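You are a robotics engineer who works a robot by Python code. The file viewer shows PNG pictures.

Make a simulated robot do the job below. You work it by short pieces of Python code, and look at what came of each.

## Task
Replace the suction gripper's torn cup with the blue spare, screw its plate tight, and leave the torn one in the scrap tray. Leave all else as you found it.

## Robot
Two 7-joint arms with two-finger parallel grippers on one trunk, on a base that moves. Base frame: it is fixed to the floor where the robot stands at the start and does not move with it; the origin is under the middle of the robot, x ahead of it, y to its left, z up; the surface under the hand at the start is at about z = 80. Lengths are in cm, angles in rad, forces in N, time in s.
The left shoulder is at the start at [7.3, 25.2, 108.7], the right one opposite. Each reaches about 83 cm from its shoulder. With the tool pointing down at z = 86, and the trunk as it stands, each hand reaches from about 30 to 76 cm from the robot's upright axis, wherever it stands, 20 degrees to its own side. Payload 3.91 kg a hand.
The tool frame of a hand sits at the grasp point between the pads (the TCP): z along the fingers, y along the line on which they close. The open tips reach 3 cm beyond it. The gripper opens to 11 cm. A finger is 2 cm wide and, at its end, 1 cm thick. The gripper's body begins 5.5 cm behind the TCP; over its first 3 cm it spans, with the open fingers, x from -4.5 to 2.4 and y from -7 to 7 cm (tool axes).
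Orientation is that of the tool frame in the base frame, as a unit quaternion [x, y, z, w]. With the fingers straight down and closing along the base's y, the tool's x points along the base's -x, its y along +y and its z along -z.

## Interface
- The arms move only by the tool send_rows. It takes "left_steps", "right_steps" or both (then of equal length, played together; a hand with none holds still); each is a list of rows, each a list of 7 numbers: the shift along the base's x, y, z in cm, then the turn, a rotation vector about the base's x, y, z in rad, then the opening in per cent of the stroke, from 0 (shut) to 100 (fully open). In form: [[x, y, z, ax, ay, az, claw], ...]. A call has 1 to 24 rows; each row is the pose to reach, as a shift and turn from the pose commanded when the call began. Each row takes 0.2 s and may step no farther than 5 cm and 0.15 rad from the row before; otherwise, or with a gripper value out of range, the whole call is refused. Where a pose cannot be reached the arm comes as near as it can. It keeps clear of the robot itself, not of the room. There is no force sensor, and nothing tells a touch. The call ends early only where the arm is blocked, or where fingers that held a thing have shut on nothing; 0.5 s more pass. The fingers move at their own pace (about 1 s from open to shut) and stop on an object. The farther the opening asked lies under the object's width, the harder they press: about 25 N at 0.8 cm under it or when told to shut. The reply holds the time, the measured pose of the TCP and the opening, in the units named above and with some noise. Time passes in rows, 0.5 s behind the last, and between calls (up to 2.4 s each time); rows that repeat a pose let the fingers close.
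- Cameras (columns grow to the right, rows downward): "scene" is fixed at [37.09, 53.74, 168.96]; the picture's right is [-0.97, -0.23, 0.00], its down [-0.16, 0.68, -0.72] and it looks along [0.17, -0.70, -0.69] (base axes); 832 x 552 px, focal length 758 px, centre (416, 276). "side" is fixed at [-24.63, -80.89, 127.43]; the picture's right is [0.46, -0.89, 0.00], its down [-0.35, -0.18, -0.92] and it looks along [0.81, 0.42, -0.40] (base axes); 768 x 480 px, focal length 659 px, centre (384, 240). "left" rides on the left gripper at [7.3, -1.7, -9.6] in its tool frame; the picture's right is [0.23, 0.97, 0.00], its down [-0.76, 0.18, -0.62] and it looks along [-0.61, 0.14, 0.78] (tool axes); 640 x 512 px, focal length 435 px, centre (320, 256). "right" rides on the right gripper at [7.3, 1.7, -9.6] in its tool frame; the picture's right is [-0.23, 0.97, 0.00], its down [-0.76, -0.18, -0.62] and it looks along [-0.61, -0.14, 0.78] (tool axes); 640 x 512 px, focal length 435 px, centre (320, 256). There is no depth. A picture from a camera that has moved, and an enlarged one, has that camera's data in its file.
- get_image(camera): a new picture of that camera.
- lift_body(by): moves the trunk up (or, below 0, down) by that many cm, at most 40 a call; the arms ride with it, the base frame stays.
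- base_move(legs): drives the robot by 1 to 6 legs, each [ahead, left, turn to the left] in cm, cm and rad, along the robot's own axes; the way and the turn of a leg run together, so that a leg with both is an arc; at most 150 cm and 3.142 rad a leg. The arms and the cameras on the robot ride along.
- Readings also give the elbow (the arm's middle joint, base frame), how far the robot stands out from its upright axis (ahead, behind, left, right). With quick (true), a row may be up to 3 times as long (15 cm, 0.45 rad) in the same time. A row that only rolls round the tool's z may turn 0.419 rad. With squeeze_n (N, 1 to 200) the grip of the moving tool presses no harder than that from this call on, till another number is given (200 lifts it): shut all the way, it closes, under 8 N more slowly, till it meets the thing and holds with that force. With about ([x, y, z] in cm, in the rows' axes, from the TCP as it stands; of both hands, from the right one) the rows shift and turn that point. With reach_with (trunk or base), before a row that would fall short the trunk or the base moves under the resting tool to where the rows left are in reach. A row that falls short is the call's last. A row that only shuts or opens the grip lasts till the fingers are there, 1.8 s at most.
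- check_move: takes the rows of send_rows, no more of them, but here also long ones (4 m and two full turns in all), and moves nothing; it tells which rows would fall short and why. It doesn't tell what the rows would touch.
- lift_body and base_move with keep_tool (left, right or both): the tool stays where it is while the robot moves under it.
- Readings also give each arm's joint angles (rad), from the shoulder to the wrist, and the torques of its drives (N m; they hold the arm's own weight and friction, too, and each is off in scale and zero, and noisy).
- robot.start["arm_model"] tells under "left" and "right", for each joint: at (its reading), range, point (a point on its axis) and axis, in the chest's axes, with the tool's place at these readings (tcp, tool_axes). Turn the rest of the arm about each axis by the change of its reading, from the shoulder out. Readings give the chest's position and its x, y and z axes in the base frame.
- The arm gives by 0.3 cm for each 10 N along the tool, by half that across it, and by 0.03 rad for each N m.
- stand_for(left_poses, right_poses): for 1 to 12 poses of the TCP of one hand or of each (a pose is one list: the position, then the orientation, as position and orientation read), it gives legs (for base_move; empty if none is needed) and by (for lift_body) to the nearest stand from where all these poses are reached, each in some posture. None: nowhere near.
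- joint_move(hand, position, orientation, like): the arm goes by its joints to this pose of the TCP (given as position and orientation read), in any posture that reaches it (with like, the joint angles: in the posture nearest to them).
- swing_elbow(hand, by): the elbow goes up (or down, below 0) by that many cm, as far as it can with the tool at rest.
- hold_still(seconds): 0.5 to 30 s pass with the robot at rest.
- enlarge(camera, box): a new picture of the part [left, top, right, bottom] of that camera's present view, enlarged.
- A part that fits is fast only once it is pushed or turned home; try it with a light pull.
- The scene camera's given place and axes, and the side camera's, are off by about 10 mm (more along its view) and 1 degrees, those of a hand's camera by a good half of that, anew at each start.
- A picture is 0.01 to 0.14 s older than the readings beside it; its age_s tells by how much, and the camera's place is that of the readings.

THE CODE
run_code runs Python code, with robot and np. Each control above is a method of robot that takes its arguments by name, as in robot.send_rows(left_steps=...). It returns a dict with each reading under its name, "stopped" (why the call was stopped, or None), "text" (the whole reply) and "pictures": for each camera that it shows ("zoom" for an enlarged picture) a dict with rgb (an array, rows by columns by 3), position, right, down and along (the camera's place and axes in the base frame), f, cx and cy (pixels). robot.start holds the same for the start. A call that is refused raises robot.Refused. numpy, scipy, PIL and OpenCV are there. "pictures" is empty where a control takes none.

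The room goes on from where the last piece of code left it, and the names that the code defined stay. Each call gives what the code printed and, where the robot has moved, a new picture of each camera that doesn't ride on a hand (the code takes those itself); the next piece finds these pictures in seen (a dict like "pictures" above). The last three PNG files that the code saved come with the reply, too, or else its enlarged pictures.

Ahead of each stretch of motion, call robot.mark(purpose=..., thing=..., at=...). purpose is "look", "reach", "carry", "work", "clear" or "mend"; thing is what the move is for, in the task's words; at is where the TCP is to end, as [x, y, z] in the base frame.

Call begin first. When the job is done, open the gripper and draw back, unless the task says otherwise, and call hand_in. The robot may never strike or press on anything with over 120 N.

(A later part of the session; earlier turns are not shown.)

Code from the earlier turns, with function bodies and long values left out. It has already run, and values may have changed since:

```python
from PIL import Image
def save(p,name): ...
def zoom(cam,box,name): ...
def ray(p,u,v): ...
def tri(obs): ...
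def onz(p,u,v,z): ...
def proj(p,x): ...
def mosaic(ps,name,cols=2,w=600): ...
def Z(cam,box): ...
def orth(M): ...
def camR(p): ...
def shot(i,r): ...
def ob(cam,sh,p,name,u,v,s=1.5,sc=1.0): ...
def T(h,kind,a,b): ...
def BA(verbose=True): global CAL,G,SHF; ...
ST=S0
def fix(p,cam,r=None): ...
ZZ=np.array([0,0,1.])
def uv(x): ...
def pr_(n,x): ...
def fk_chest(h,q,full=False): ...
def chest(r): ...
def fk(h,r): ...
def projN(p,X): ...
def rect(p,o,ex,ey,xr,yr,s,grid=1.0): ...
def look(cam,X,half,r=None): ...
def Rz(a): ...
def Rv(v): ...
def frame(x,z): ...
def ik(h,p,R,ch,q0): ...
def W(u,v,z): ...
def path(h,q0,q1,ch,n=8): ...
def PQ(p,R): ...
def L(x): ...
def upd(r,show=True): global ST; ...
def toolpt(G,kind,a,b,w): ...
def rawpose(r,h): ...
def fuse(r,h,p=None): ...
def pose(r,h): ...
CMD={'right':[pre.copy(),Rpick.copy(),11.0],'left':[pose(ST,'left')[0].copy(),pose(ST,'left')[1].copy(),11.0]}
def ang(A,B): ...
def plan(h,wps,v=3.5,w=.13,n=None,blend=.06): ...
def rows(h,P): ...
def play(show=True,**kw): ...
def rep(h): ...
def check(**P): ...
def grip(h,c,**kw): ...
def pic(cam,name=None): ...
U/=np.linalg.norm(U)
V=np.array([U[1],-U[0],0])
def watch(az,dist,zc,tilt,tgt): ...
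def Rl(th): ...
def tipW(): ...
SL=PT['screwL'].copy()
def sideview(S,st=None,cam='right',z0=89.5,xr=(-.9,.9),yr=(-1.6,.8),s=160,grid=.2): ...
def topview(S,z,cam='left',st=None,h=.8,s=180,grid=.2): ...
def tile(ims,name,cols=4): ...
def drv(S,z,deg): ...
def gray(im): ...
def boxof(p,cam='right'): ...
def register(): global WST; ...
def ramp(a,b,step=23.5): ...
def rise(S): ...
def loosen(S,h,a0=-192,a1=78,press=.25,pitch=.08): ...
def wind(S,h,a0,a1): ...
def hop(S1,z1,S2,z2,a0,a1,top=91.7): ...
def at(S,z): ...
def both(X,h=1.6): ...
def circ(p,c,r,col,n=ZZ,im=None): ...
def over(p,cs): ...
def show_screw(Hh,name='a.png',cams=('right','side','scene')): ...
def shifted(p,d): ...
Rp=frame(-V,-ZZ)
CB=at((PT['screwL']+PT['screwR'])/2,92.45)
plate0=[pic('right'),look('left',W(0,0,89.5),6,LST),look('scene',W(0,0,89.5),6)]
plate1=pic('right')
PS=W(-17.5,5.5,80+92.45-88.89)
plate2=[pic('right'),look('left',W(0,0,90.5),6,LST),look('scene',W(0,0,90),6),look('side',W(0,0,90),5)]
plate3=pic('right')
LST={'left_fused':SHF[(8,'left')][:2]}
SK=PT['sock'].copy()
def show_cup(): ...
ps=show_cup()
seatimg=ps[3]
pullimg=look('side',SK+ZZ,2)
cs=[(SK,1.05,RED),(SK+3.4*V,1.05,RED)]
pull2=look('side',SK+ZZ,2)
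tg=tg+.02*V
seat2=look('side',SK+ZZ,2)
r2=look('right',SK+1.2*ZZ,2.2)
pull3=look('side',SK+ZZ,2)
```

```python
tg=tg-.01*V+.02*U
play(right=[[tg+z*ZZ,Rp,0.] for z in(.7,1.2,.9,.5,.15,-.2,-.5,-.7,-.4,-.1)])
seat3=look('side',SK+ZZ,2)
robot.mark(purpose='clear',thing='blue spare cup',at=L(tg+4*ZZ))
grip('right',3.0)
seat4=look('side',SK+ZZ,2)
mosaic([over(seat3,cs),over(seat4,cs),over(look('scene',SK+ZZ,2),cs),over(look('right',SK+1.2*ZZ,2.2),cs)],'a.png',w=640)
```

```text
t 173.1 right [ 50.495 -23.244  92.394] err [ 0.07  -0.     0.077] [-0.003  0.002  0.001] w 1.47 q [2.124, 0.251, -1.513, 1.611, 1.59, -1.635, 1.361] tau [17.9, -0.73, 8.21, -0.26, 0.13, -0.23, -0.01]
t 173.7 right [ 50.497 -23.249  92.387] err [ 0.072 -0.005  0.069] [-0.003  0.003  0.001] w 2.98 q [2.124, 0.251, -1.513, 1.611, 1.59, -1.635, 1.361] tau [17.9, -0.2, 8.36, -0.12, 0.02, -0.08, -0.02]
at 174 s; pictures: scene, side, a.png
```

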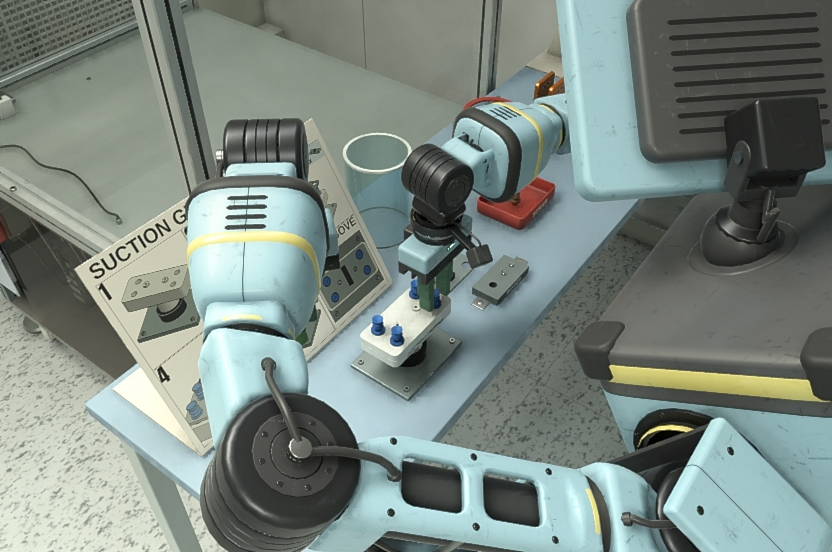

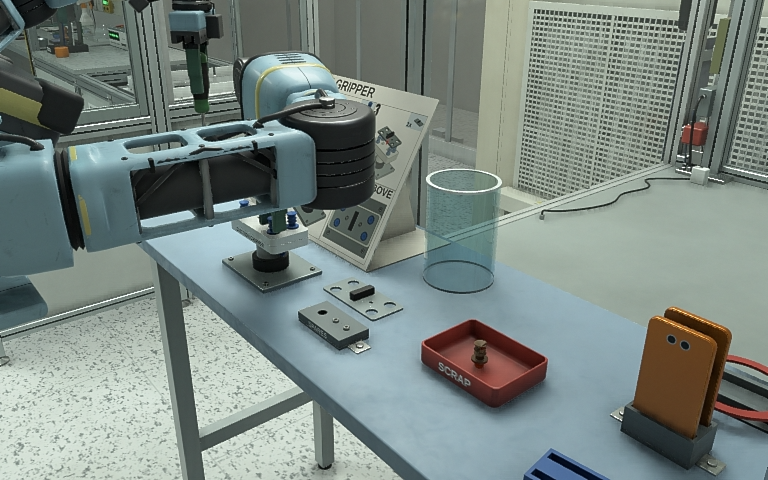

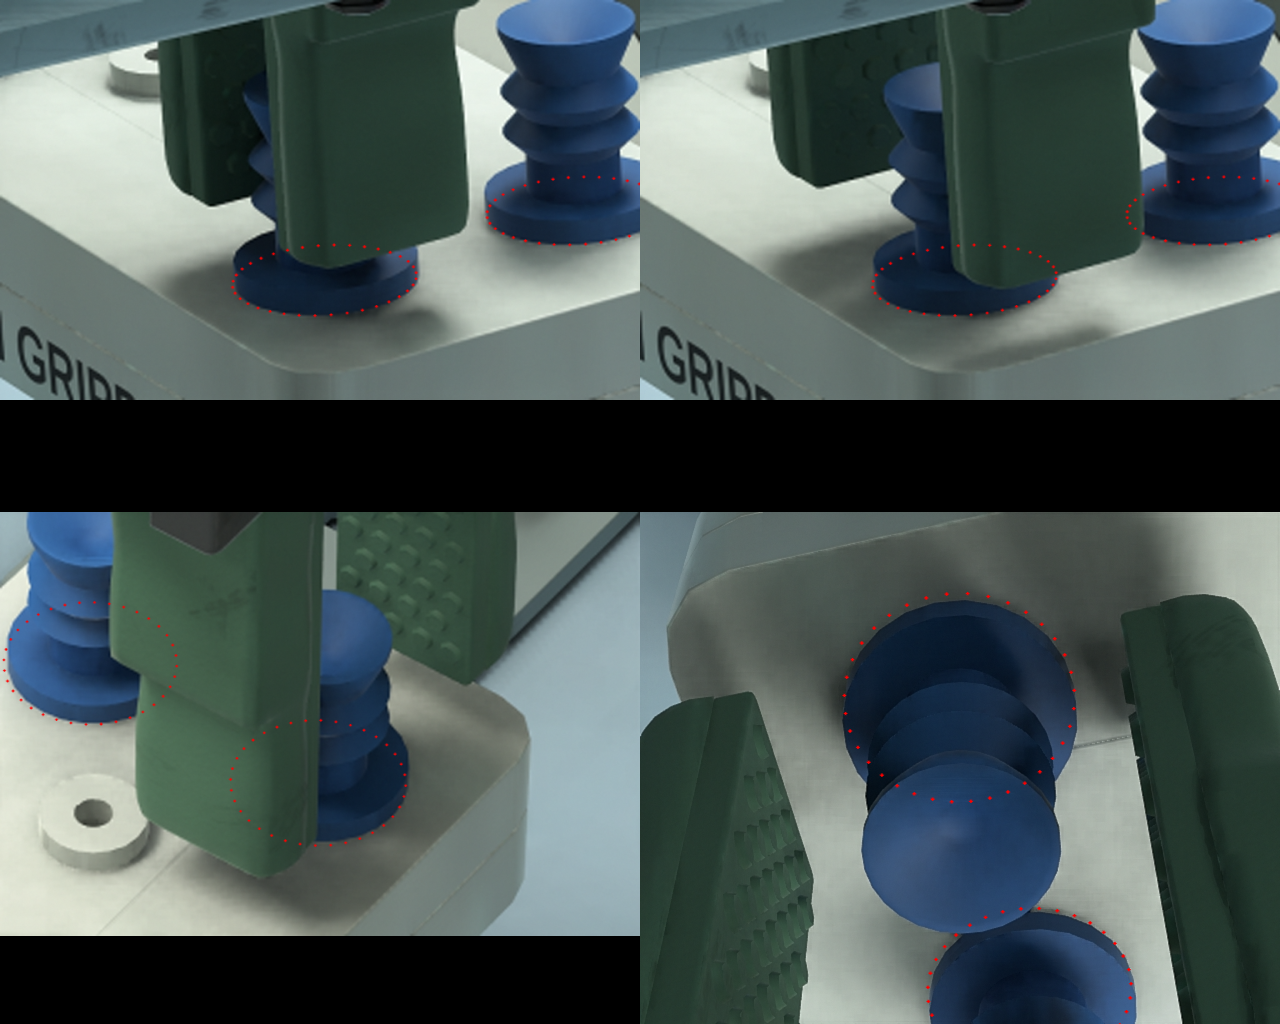

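```python
PS2=at(PS,83.7)
robot.mark(purpose='reach',thing='plate',at=L(PS2))
P=plan('right',[(at(tg,96.5),),(W(-11,2,96),),(at(PS,89),),(PS2,)],v=3,blend=.04)
play(right=P)
grip('right',0,squeeze_n=20);plate4=pic('right')
robot.mark(purpose='carry',thing='plate',at=L(CB))
P=plan('right',[(at(PS,90),),(W(-15,5.2,96.3),),(W(-7,2.5,97.3),),(at(CB,97),),(at(CB,95.0),)],v=3,blend=.04);print([uv(p[0]).round(1) for p in P])
play(right=P)
plate5=[pic('right'),look('left',W(0,0,90.5),6,LST),look('scene',W(0,0,90),6),look('side',W(0,0,90),5)]
mosaic(plate5,'a.png',w=640)
Image.fromarray(np.dstack([gray(plate2[0]['rgb']),gray(plate5[0]['rgb']),gray(plate5[0]['rgb'])]).astype(np.uint8)).resize((1280,1024)).save('b.png')
```

```text
t 176.5 right [ 51.868 -38.183  83.7  ] err [ 0.037 -0.097  0.   ] [-0.003  0.003  0.001] w 2.98 q [1.984, 0.497, -1.566, 1.494, 1.466, -1.511, 1.0] tau [18.34, 0.4, 8.05, 0.85, -0.09, 0.04, 0.04]
t 177.4 right [ 51.86  -38.185  83.676] err [ 0.029 -0.1   -0.024] [-0.003  0.003  0.001] w 0.0 q [1.983, 0.497, -1.566, 1.494, 1.466, -1.511, 1.0] tau [18.84, -0.36, 8.12, 0.54, 0.01, -0.09, -0.02]
[array([-17.5,   5.5,  84.4]), array([-17.5,   5.5,  86.5]), array([-17.4,   5.5,  89.3]), array([-16.7,   5.4,  92. ]), array([-15.6,   5.3,  94.6]), array([-14. ,   4.8,  96.3]), array([-11.4,   4. ,  96.8]), array([-8.7,  3.1, 97.1]), array([-6.1,  2.2, 97.2]), array([-3.4,  1.2, 97.1]), array([-0.9,  0.3, 96.9]), array([-0.1,  0. , 95.6]), array([ 0.,  0., 95.])]
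t 180.4 right [ 53.924 -19.804  94.978] err [ 0.064  0.027 -0.022] [-0.004  0.002  0.001] w 0.0 q [2.175, 0.096, -1.497, 1.403, 1.623, -1.665, 1.312] tau [18.36, 0.54, 8.17, -0.2, -0.04, 0.02, 0.0]
at 180 s; pictures: scene, side, a.png, b.png
```

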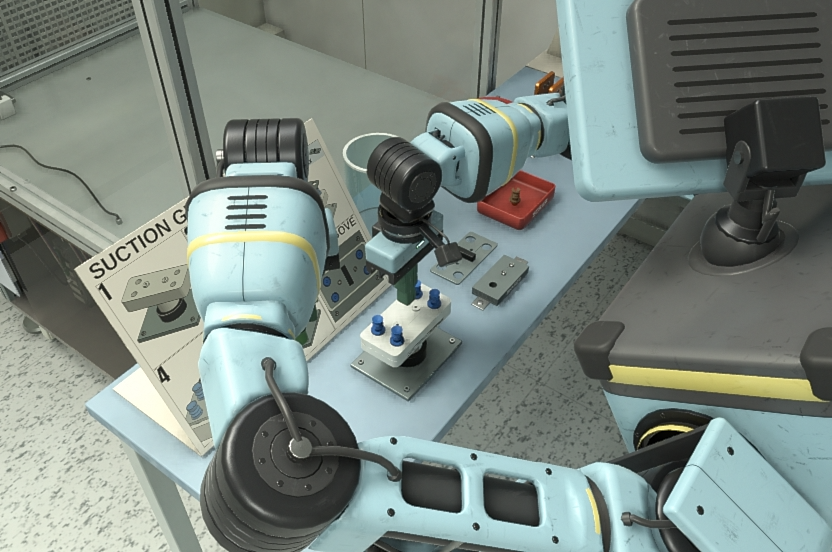

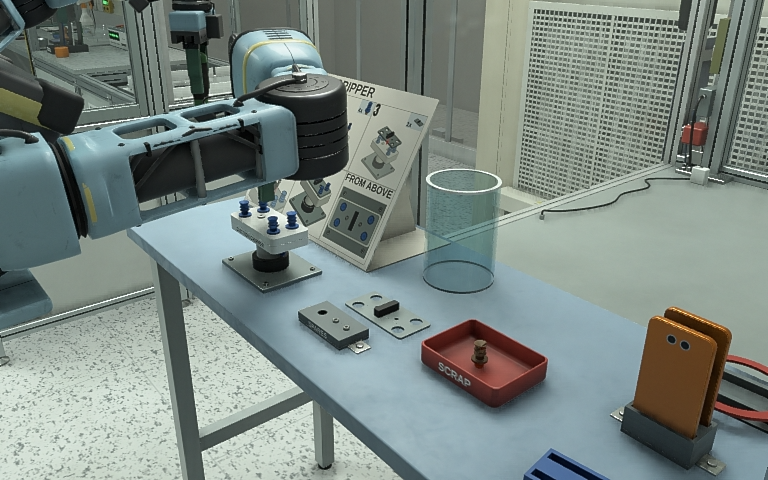

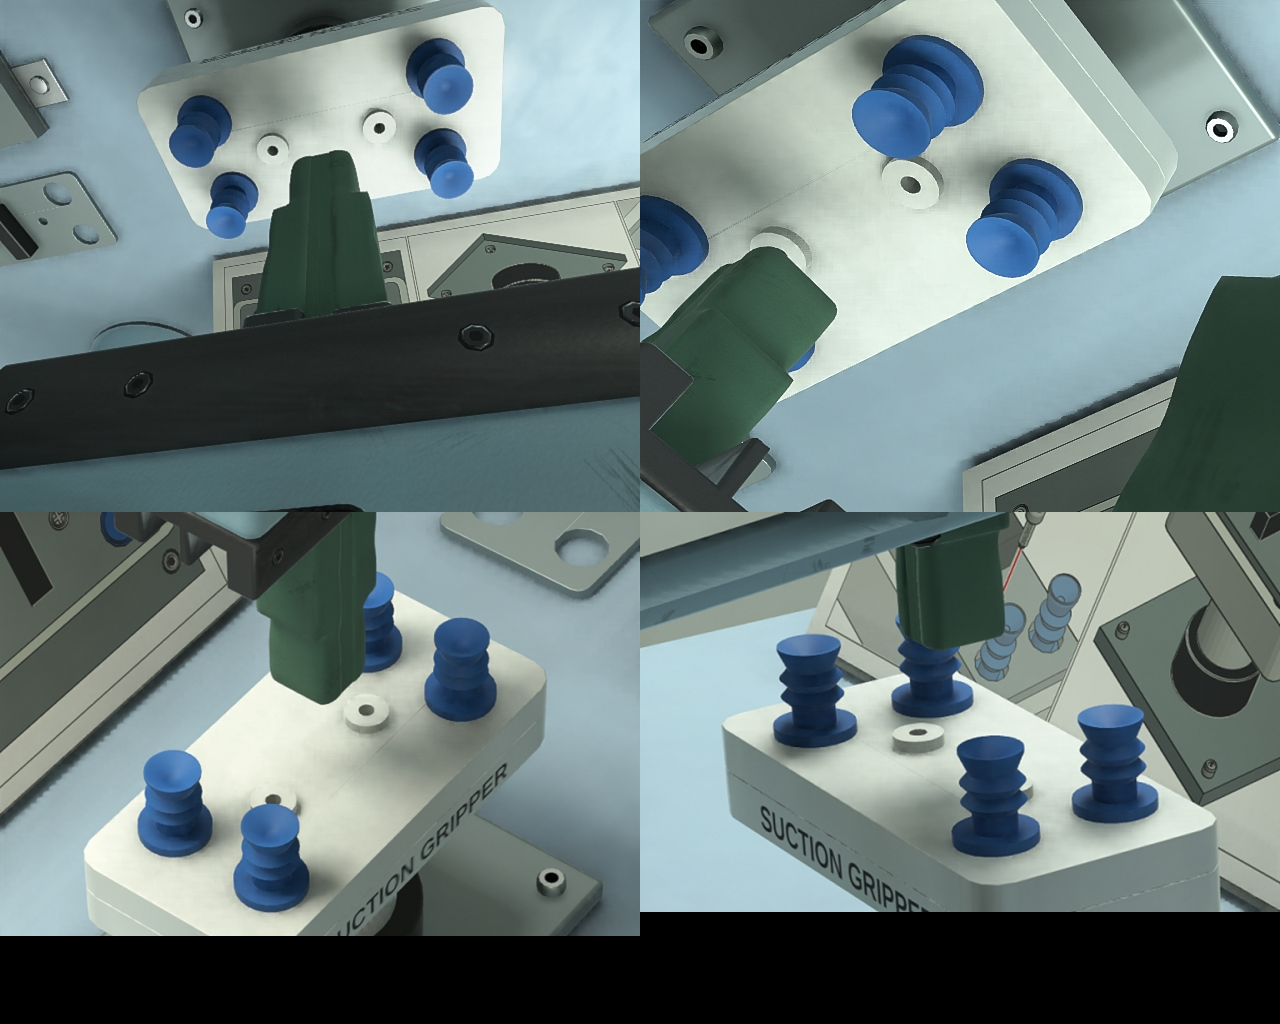

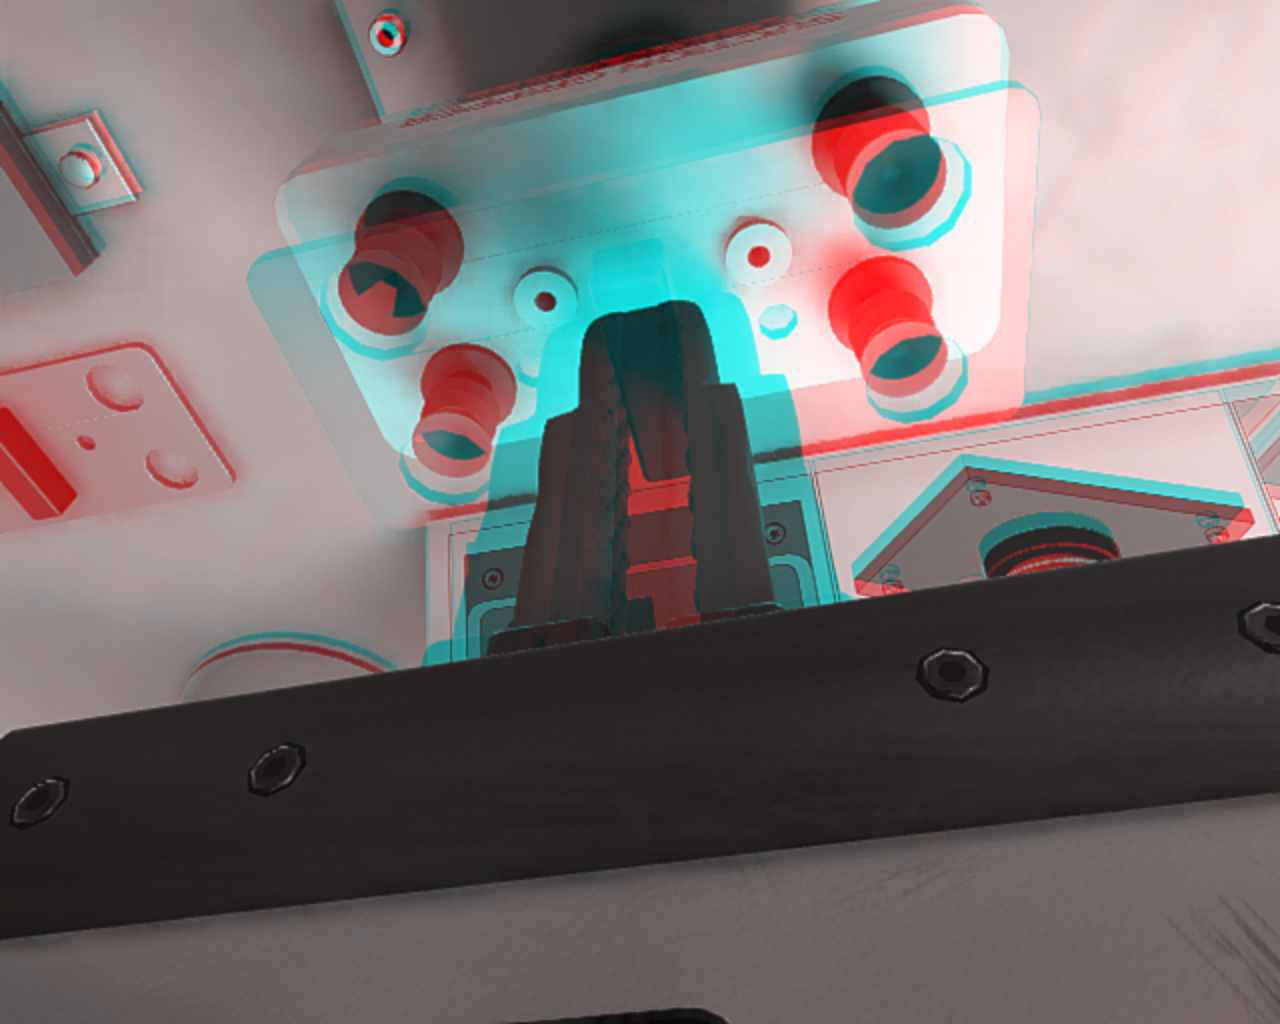

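```python
mosaic([plate3,plate4,look('scene',W(-22,5,80.4),8),look('side',W(-22,5,80.4),7)],'a.png',w=640)
c0_=CMD['right'];CMD['right']=[tg-.1*ZZ,Rp,3.0]
print([uv(p[0]).round(2) for p in plan('right',[(at(tg,96.5),),(W(-11,2,96),),(at(PS,89),),(PS2,)],v=3,blend=.04)]);CMD['right']=c0_
tile([rect(look(c,W(-23,5,80.4),8),W(0,0,80.42),U,V,(-33,-13),(-1,12),45,1) for c in('scene','side')],'b.png',1)
```

```text
[array([-4.48, -1.77, 93.  ]), array([-4.52, -1.74, 94.99]), array([-5.63, -1.1 , 96.35]), array([-7.92,  0.22, 96.24]), array([-10.24,   1.56,  95.97]), array([-12.19,   2.64,  94.7 ]), array([-13.93,   3.58,  92.84]), array([-15.67,   4.52,  90.97]), array([-17.18,   5.33,  88.98]), array([-17.5 ,   5.5 ,  86.42]), array([-17.5 ,   5.5 ,  84.38]), array([-17.5,   5.5,  83.7])]
at 180 s; pictures: a.png, b.png
```

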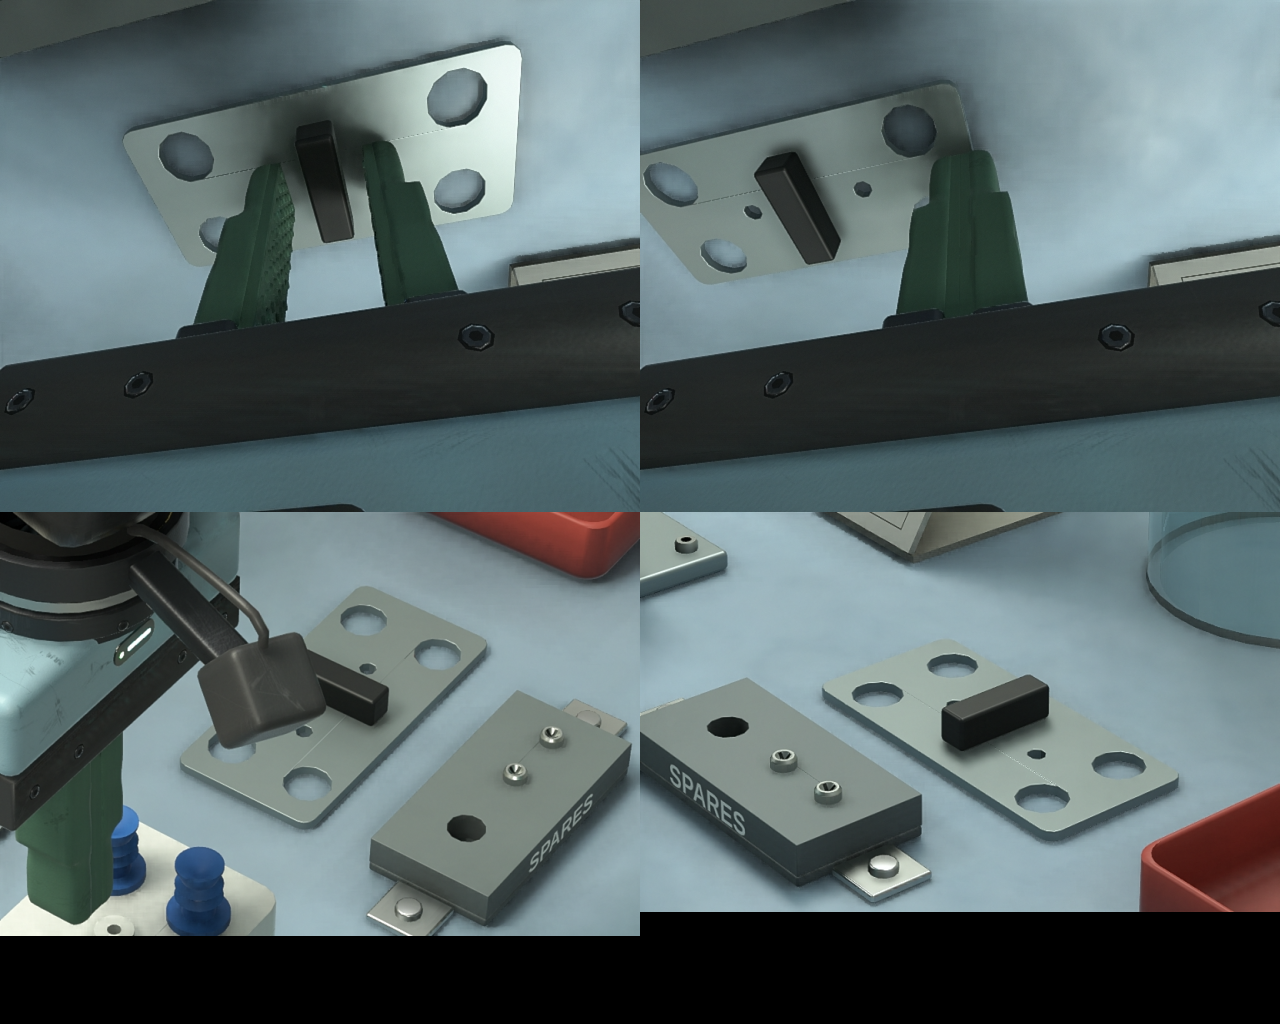

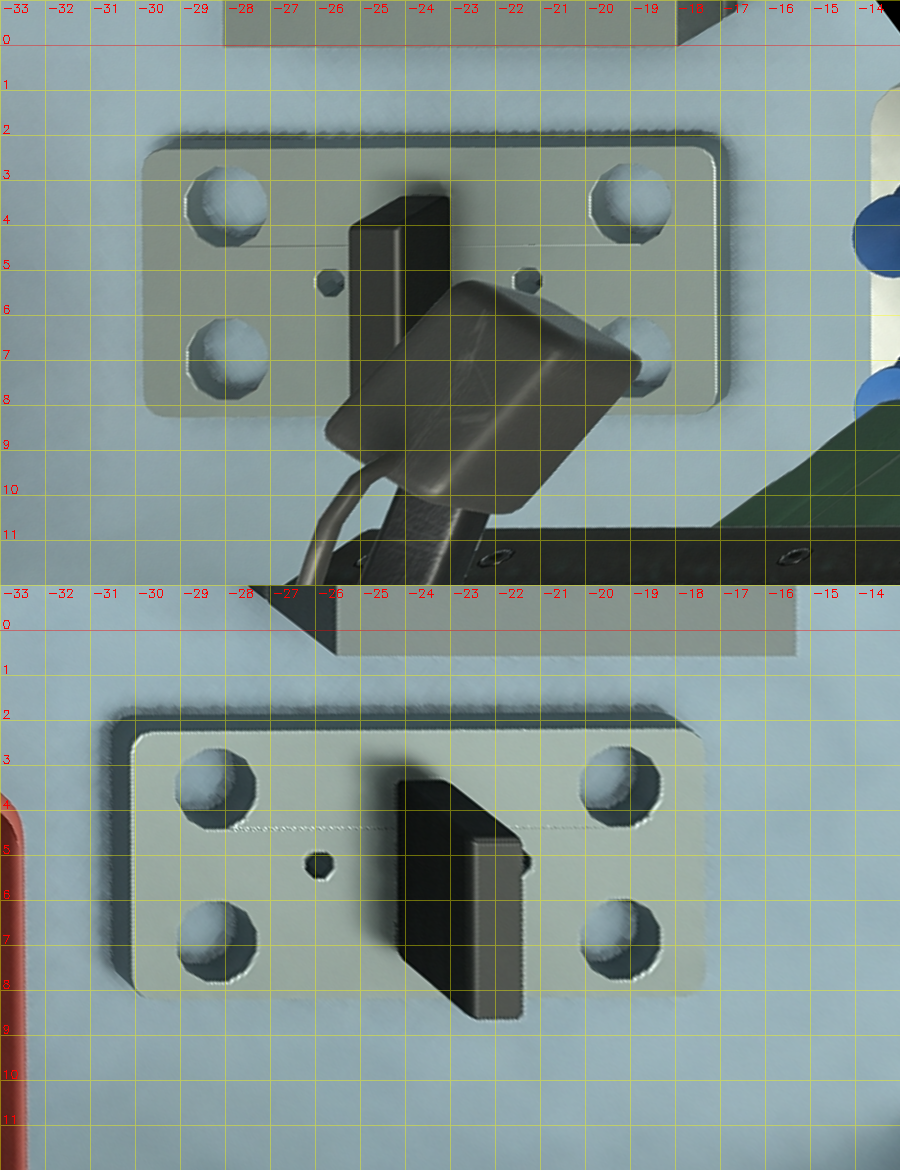

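```python
PS3=W(-23.57,5.25,83.7)-.05*V+.05*U;R3=Rz(.0067)@Rp
robot.mark(purpose='mend',thing='plate',at=L(PS3))
P=plan('right',[(W(-7,1.5,97),R3,2.5),(W(-19,4.5,94),R3,3.4),(at(PS3,89),),(PS3,)],v=3,blend=.04)
play(right=P)
p=pic('right');tile([rect(p,W(0,0,80.37),U,V,(-31,-16),(1,10),70,1)],'a.png');print(uv(pose(ST,'right')[0]))
```

```text
t 183.4 right [ 49.154 -43.593  83.593] err [ 0.022 -0.118 -0.107] [-0.003  0.005  0.003] w 3.4 q [1.991, 0.642, -1.581, 1.553, 1.48, -1.496, 0.906] tau [17.98, 0.6, 8.16, 0.67, -0.03, -0.03, 0.08]
[-23.619   5.268  83.593]
at 183 s; pictures: scene, side, a.png
```

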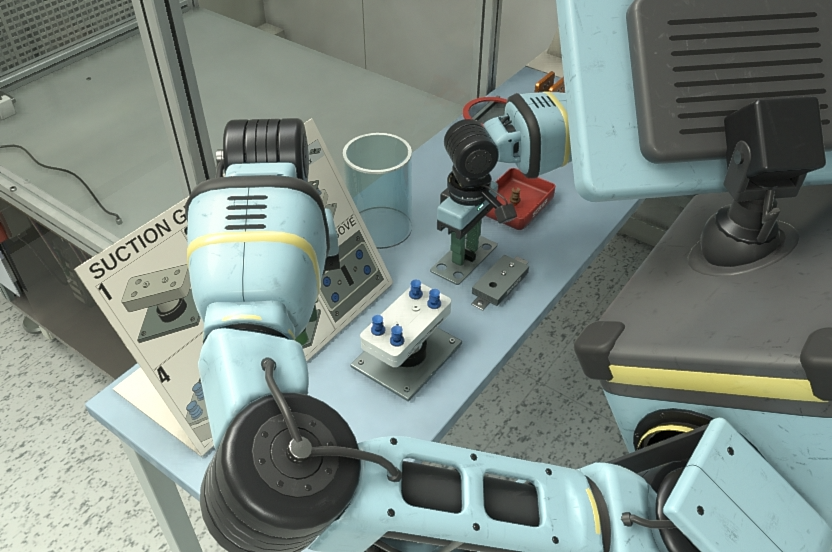

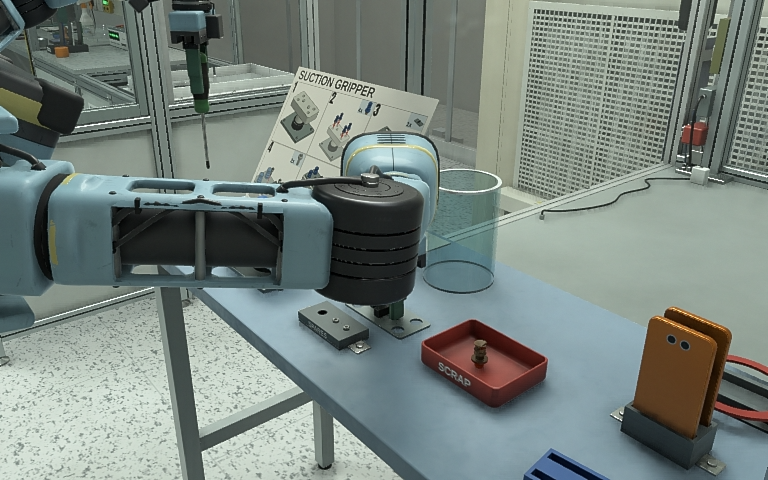

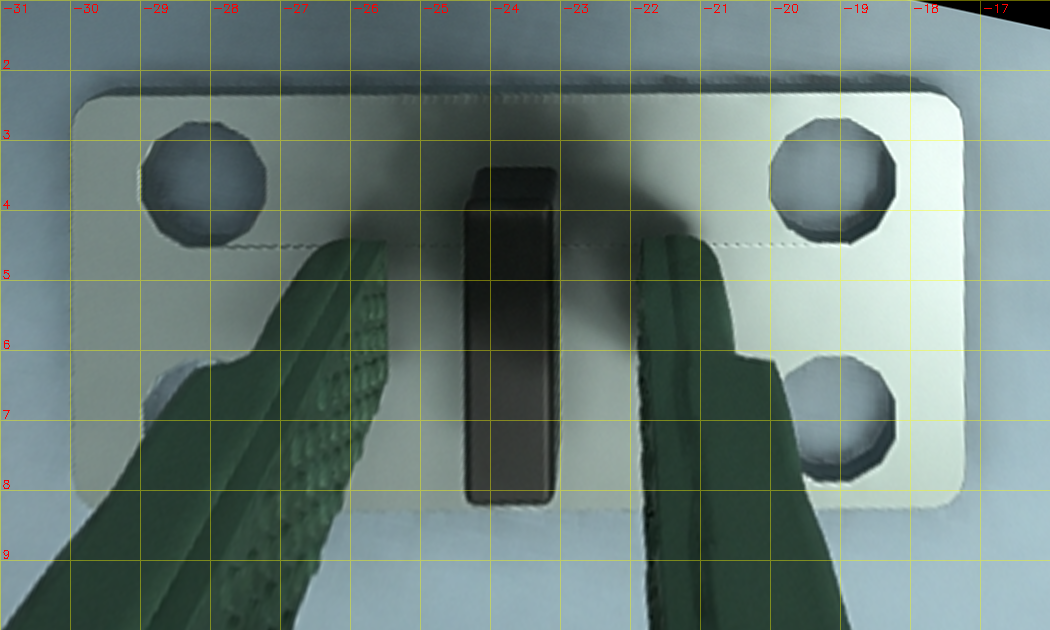

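```python
grip('right',0,squeeze_n=20);assert 1.0<ST['right_gripper_width']<1.3
robot.mark(purpose='carry',thing='plate',at=L(CB))
CB2=CB-.05*V-.03*U
P=plan('right',[(at(PS3,89),),(W(-16,4,96),Rp),(W(-7,1.8,97.3),),(at(CB2,97),),(at(CB2,95.0),)],v=3,blend=.04)
play(right=P)
plate5=[pic('right'),look('left',W(0,0,90.5),6,LST),look('scene',W(0,0,90),6),look('side',W(0,0,90),5)]
mosaic(plate5,'a.png',w=640)
Image.fromarray(np.dstack([gray(plate2[0]['rgb']),gray(plate5[0]['rgb']),gray(plate5[0]['rgb'])]).astype(np.uint8)).resize((1280,1024)).save('b.png')
zt=pose(ST,'right')[0][2]-3.26
p=look('right',W(0,-.5,90),6.2)
tile([rect(p,W(0,0,zt),U,V,(-7,7),(-4,3.5),80,.5),rect(p,W(0,0,90.84),U,V,(-7,7),(-4,3.5),80,.5)],'c.png',1)
```

```text
t 184.7 right [ 49.174 -43.533  83.627] err [ 0.043 -0.058 -0.073] [-0.002  0.005  0.004] w 1.11 q [1.993, 0.642, -1.58, 1.553, 1.482, -1.497, 0.904] tau [18.15, -0.05, 8.34, 0.59, -0.08, 0.05, 0.02]
t 188.0 right [ 53.931 -19.867  95.042] err [ 0.128 -0.028  0.042] [-0.     0.001  0.002] w 1.11 q [2.173, 0.098, -1.503, 1.405, 1.625, -1.656, 1.311] tau [18.37, 0.69, 8.22, -0.5, -0.03, -0.01, -0.04]
at 188 s; pictures: scene, side, a.png, b.png, c.png
```

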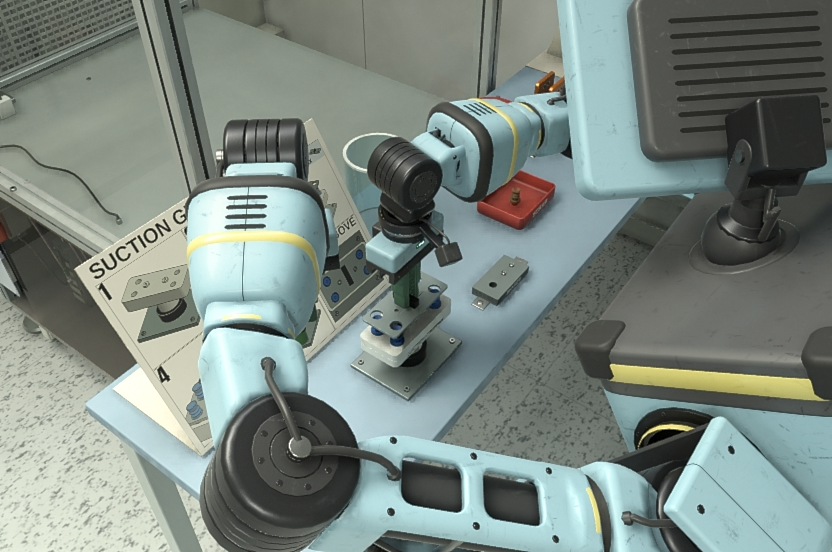

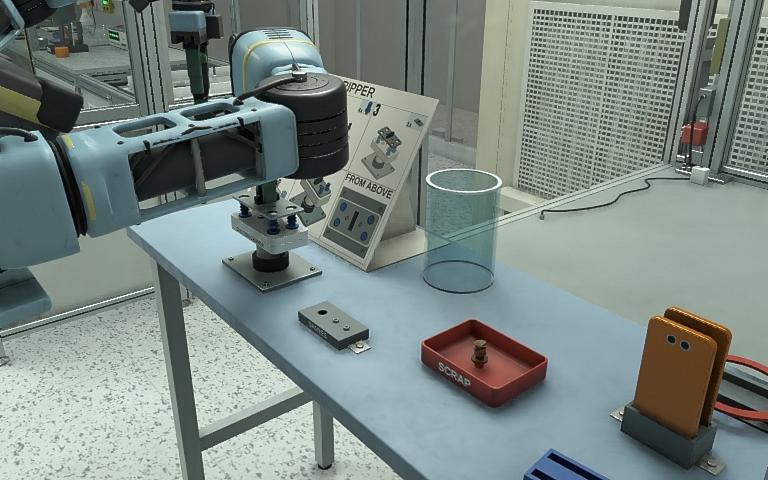

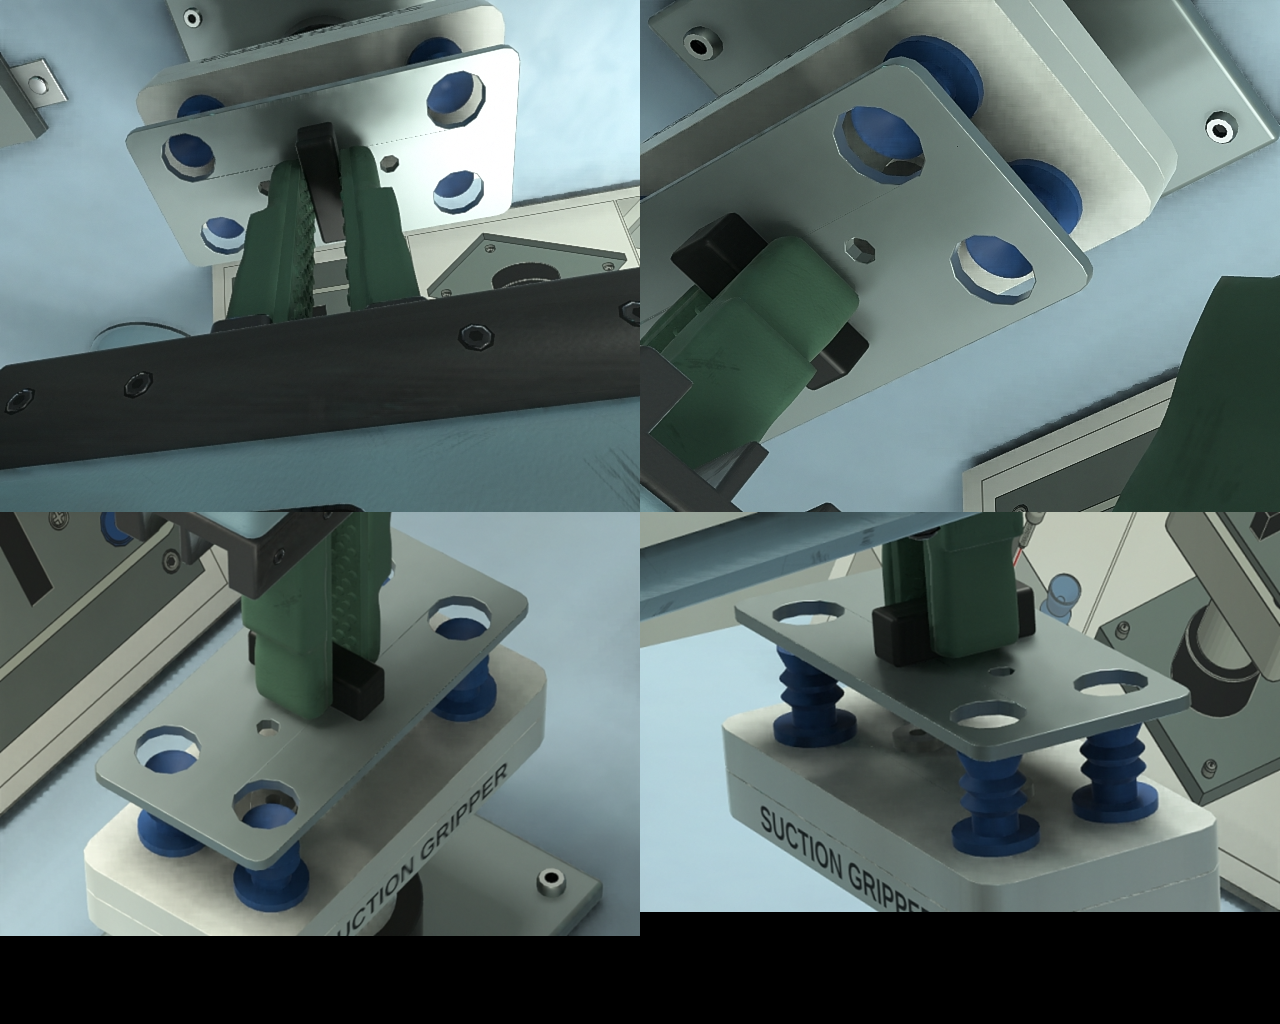

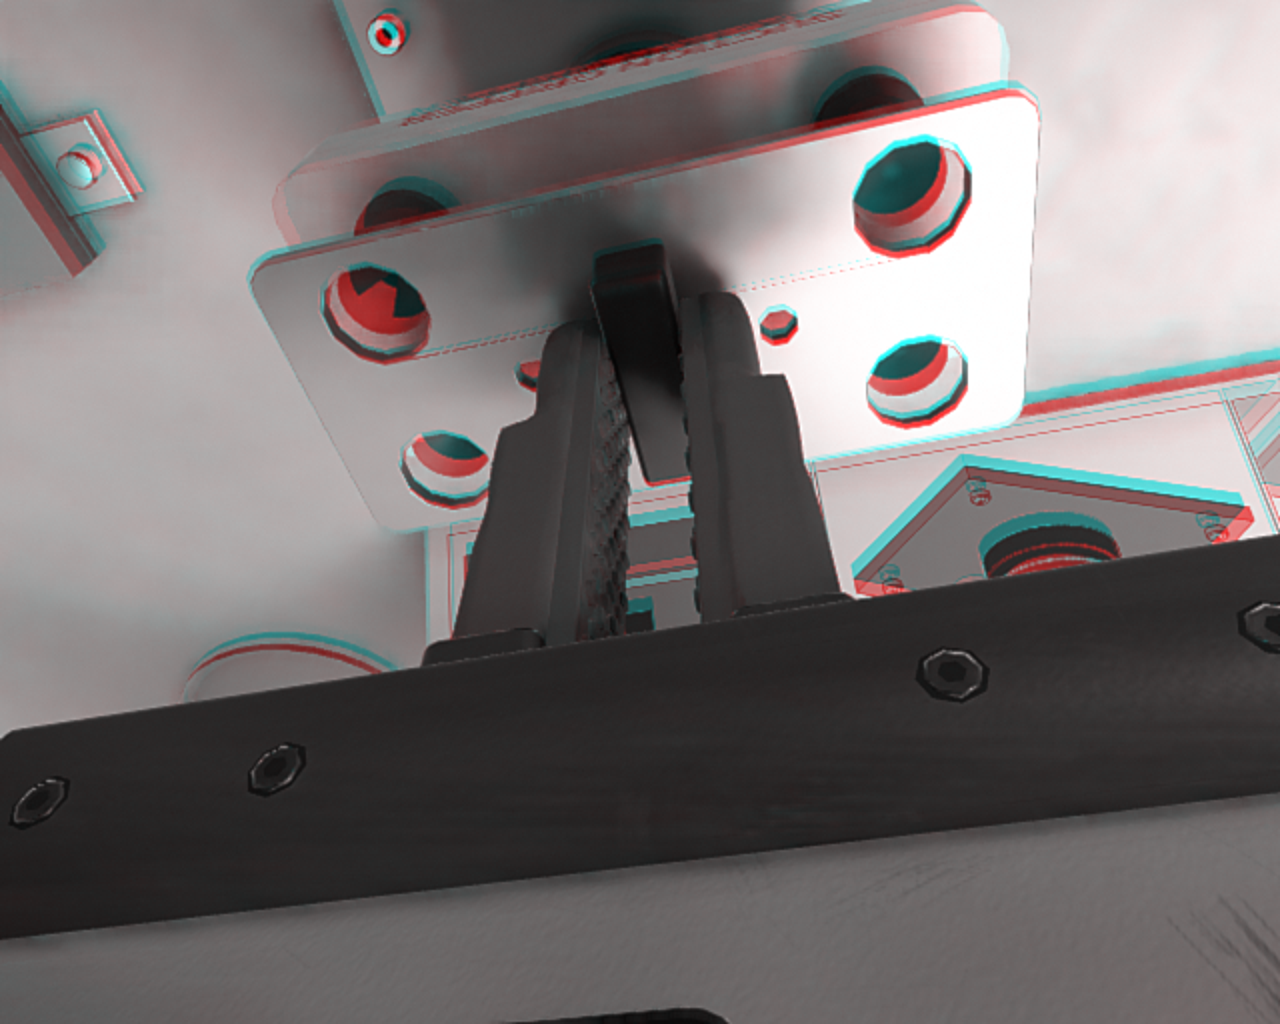

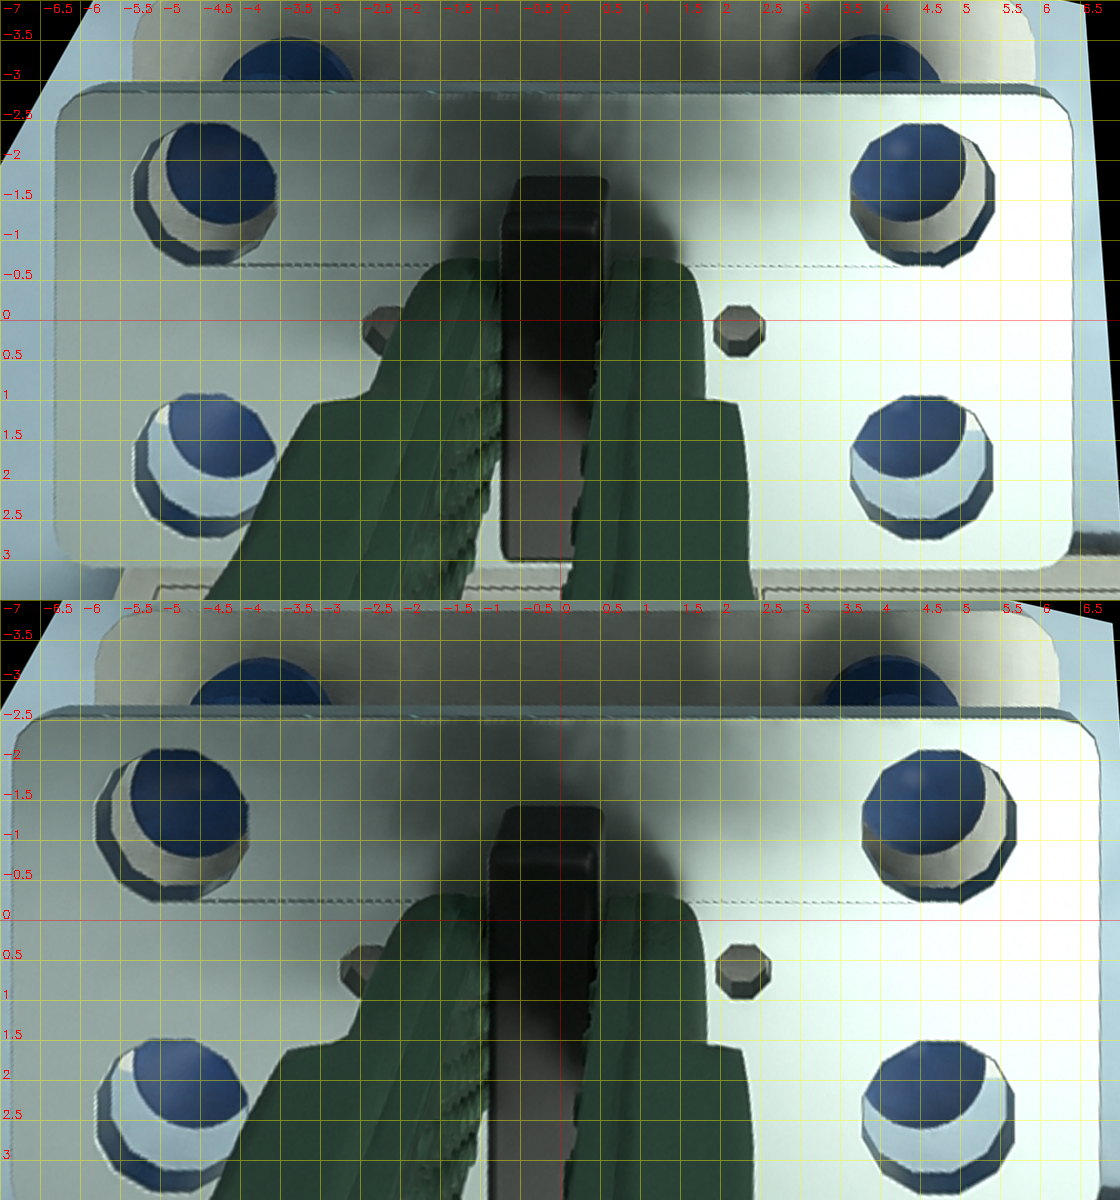

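```python
CB2=CB2-.04*U-.06*V
play(right=[[at(CB2,z),Rp,0.] for z in(94.85,94.6,94.35,94.1,93.9)])
zt=pose(ST,'right')[0][2]-3.28
p=look('right',W(0,-.5,90),6.2)
tile([rect(p,W(0,0,zt),U,V,(-7,7),(-4,3.5),80,.5)],'c.png',1)
mosaic([look('left',W(0,0,90.5),6,LST),look('side',W(0,0,90),5)],'a.png',w=640)
```

```text
t 189.2 right [ 53.879 -19.936  93.894] err [ 0.147 -0.085 -0.006] [-0.002  0.001  0.   ] w 1.11 q [2.154, 0.103, -1.511, 1.414, 1.609, -1.644, 1.316] tau [18.62, 0.6, 8.3, -0.17, -0.01, 0.02, -0.03]
at 189 s; pictures: scene, side, c.png, a.png
```

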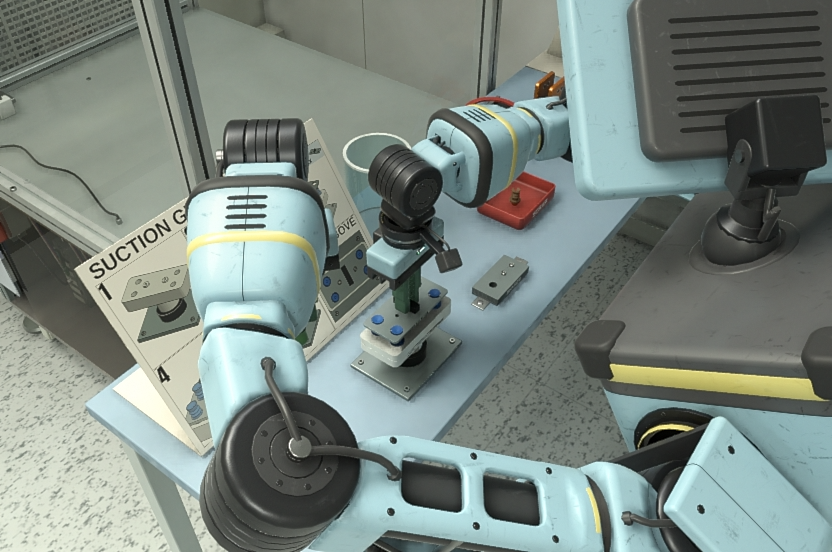

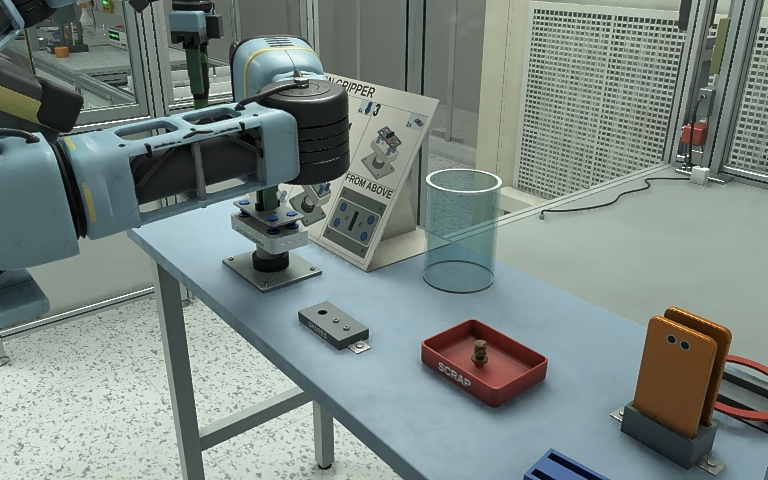

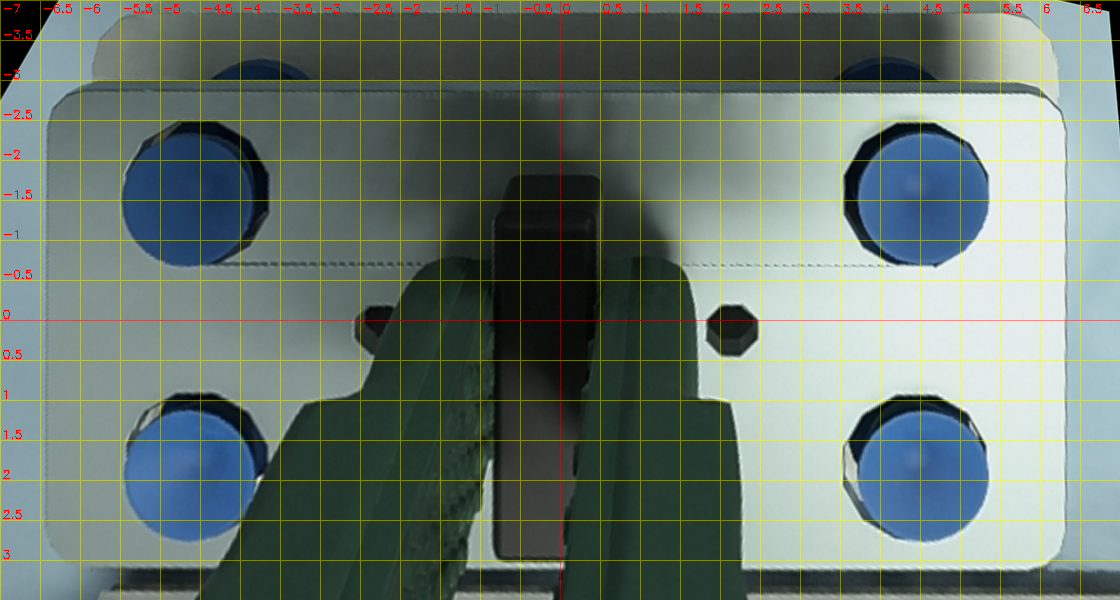

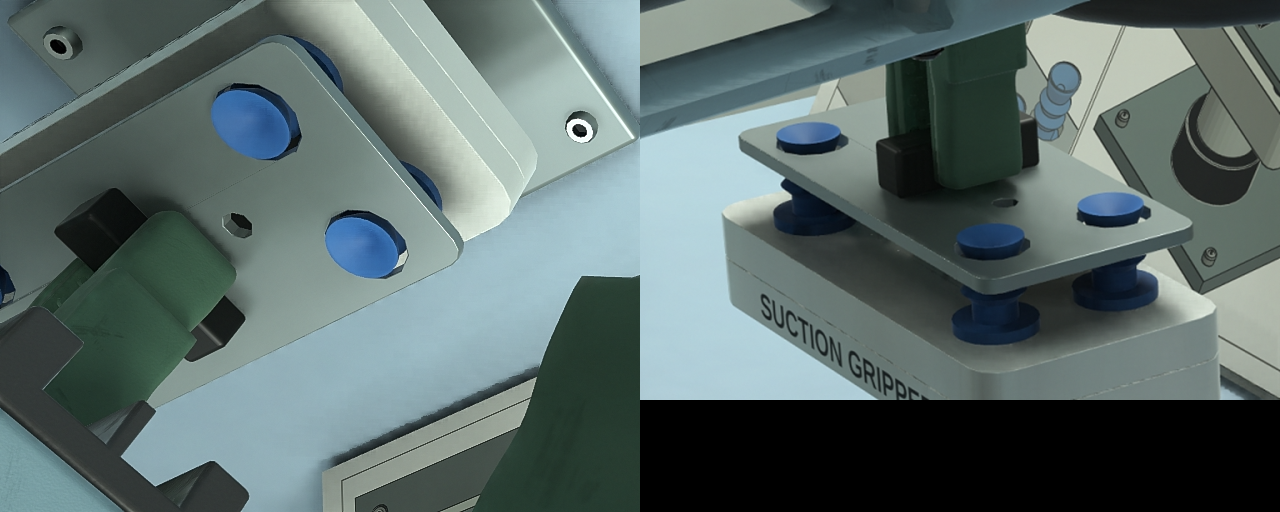

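```python
CB2=CB2+.02*U-.035*V
play(right=[[at(CB2,z),Rp,0.] for z in(93.65,93.3,92.95,92.65,92.47)])
pz=fix(Z('left',boxof(plate0[1])),'left',LST);ps_=look('scene',W(0,0,89.5),6);pn=pic('right')
def ana(a,b): return np.dstack([gray(a['rgb']),gray(b['rgb']),gray(b['rgb'])]).astype(np.uint8)
mosaic([ana(plate0[1],pz),ana(plate0[2],ps_),ana(plate1,pn),look('right',at(SL,89.1),.8)],'a.png',w=720)
```

```text
t 190.5 right [ 53.806 -19.88   92.516] err [ 0.099 -0.061  0.046] [-0.001  0.003 -0.   ] w 1.11 q [2.131, 0.105, -1.524, 1.421, 1.59, -1.627, 1.319] tau [18.4, -0.56, 7.98, -0.26, 0.01, -0.11, 0.0]
at 190 s; pictures: scene, side, a.png
```

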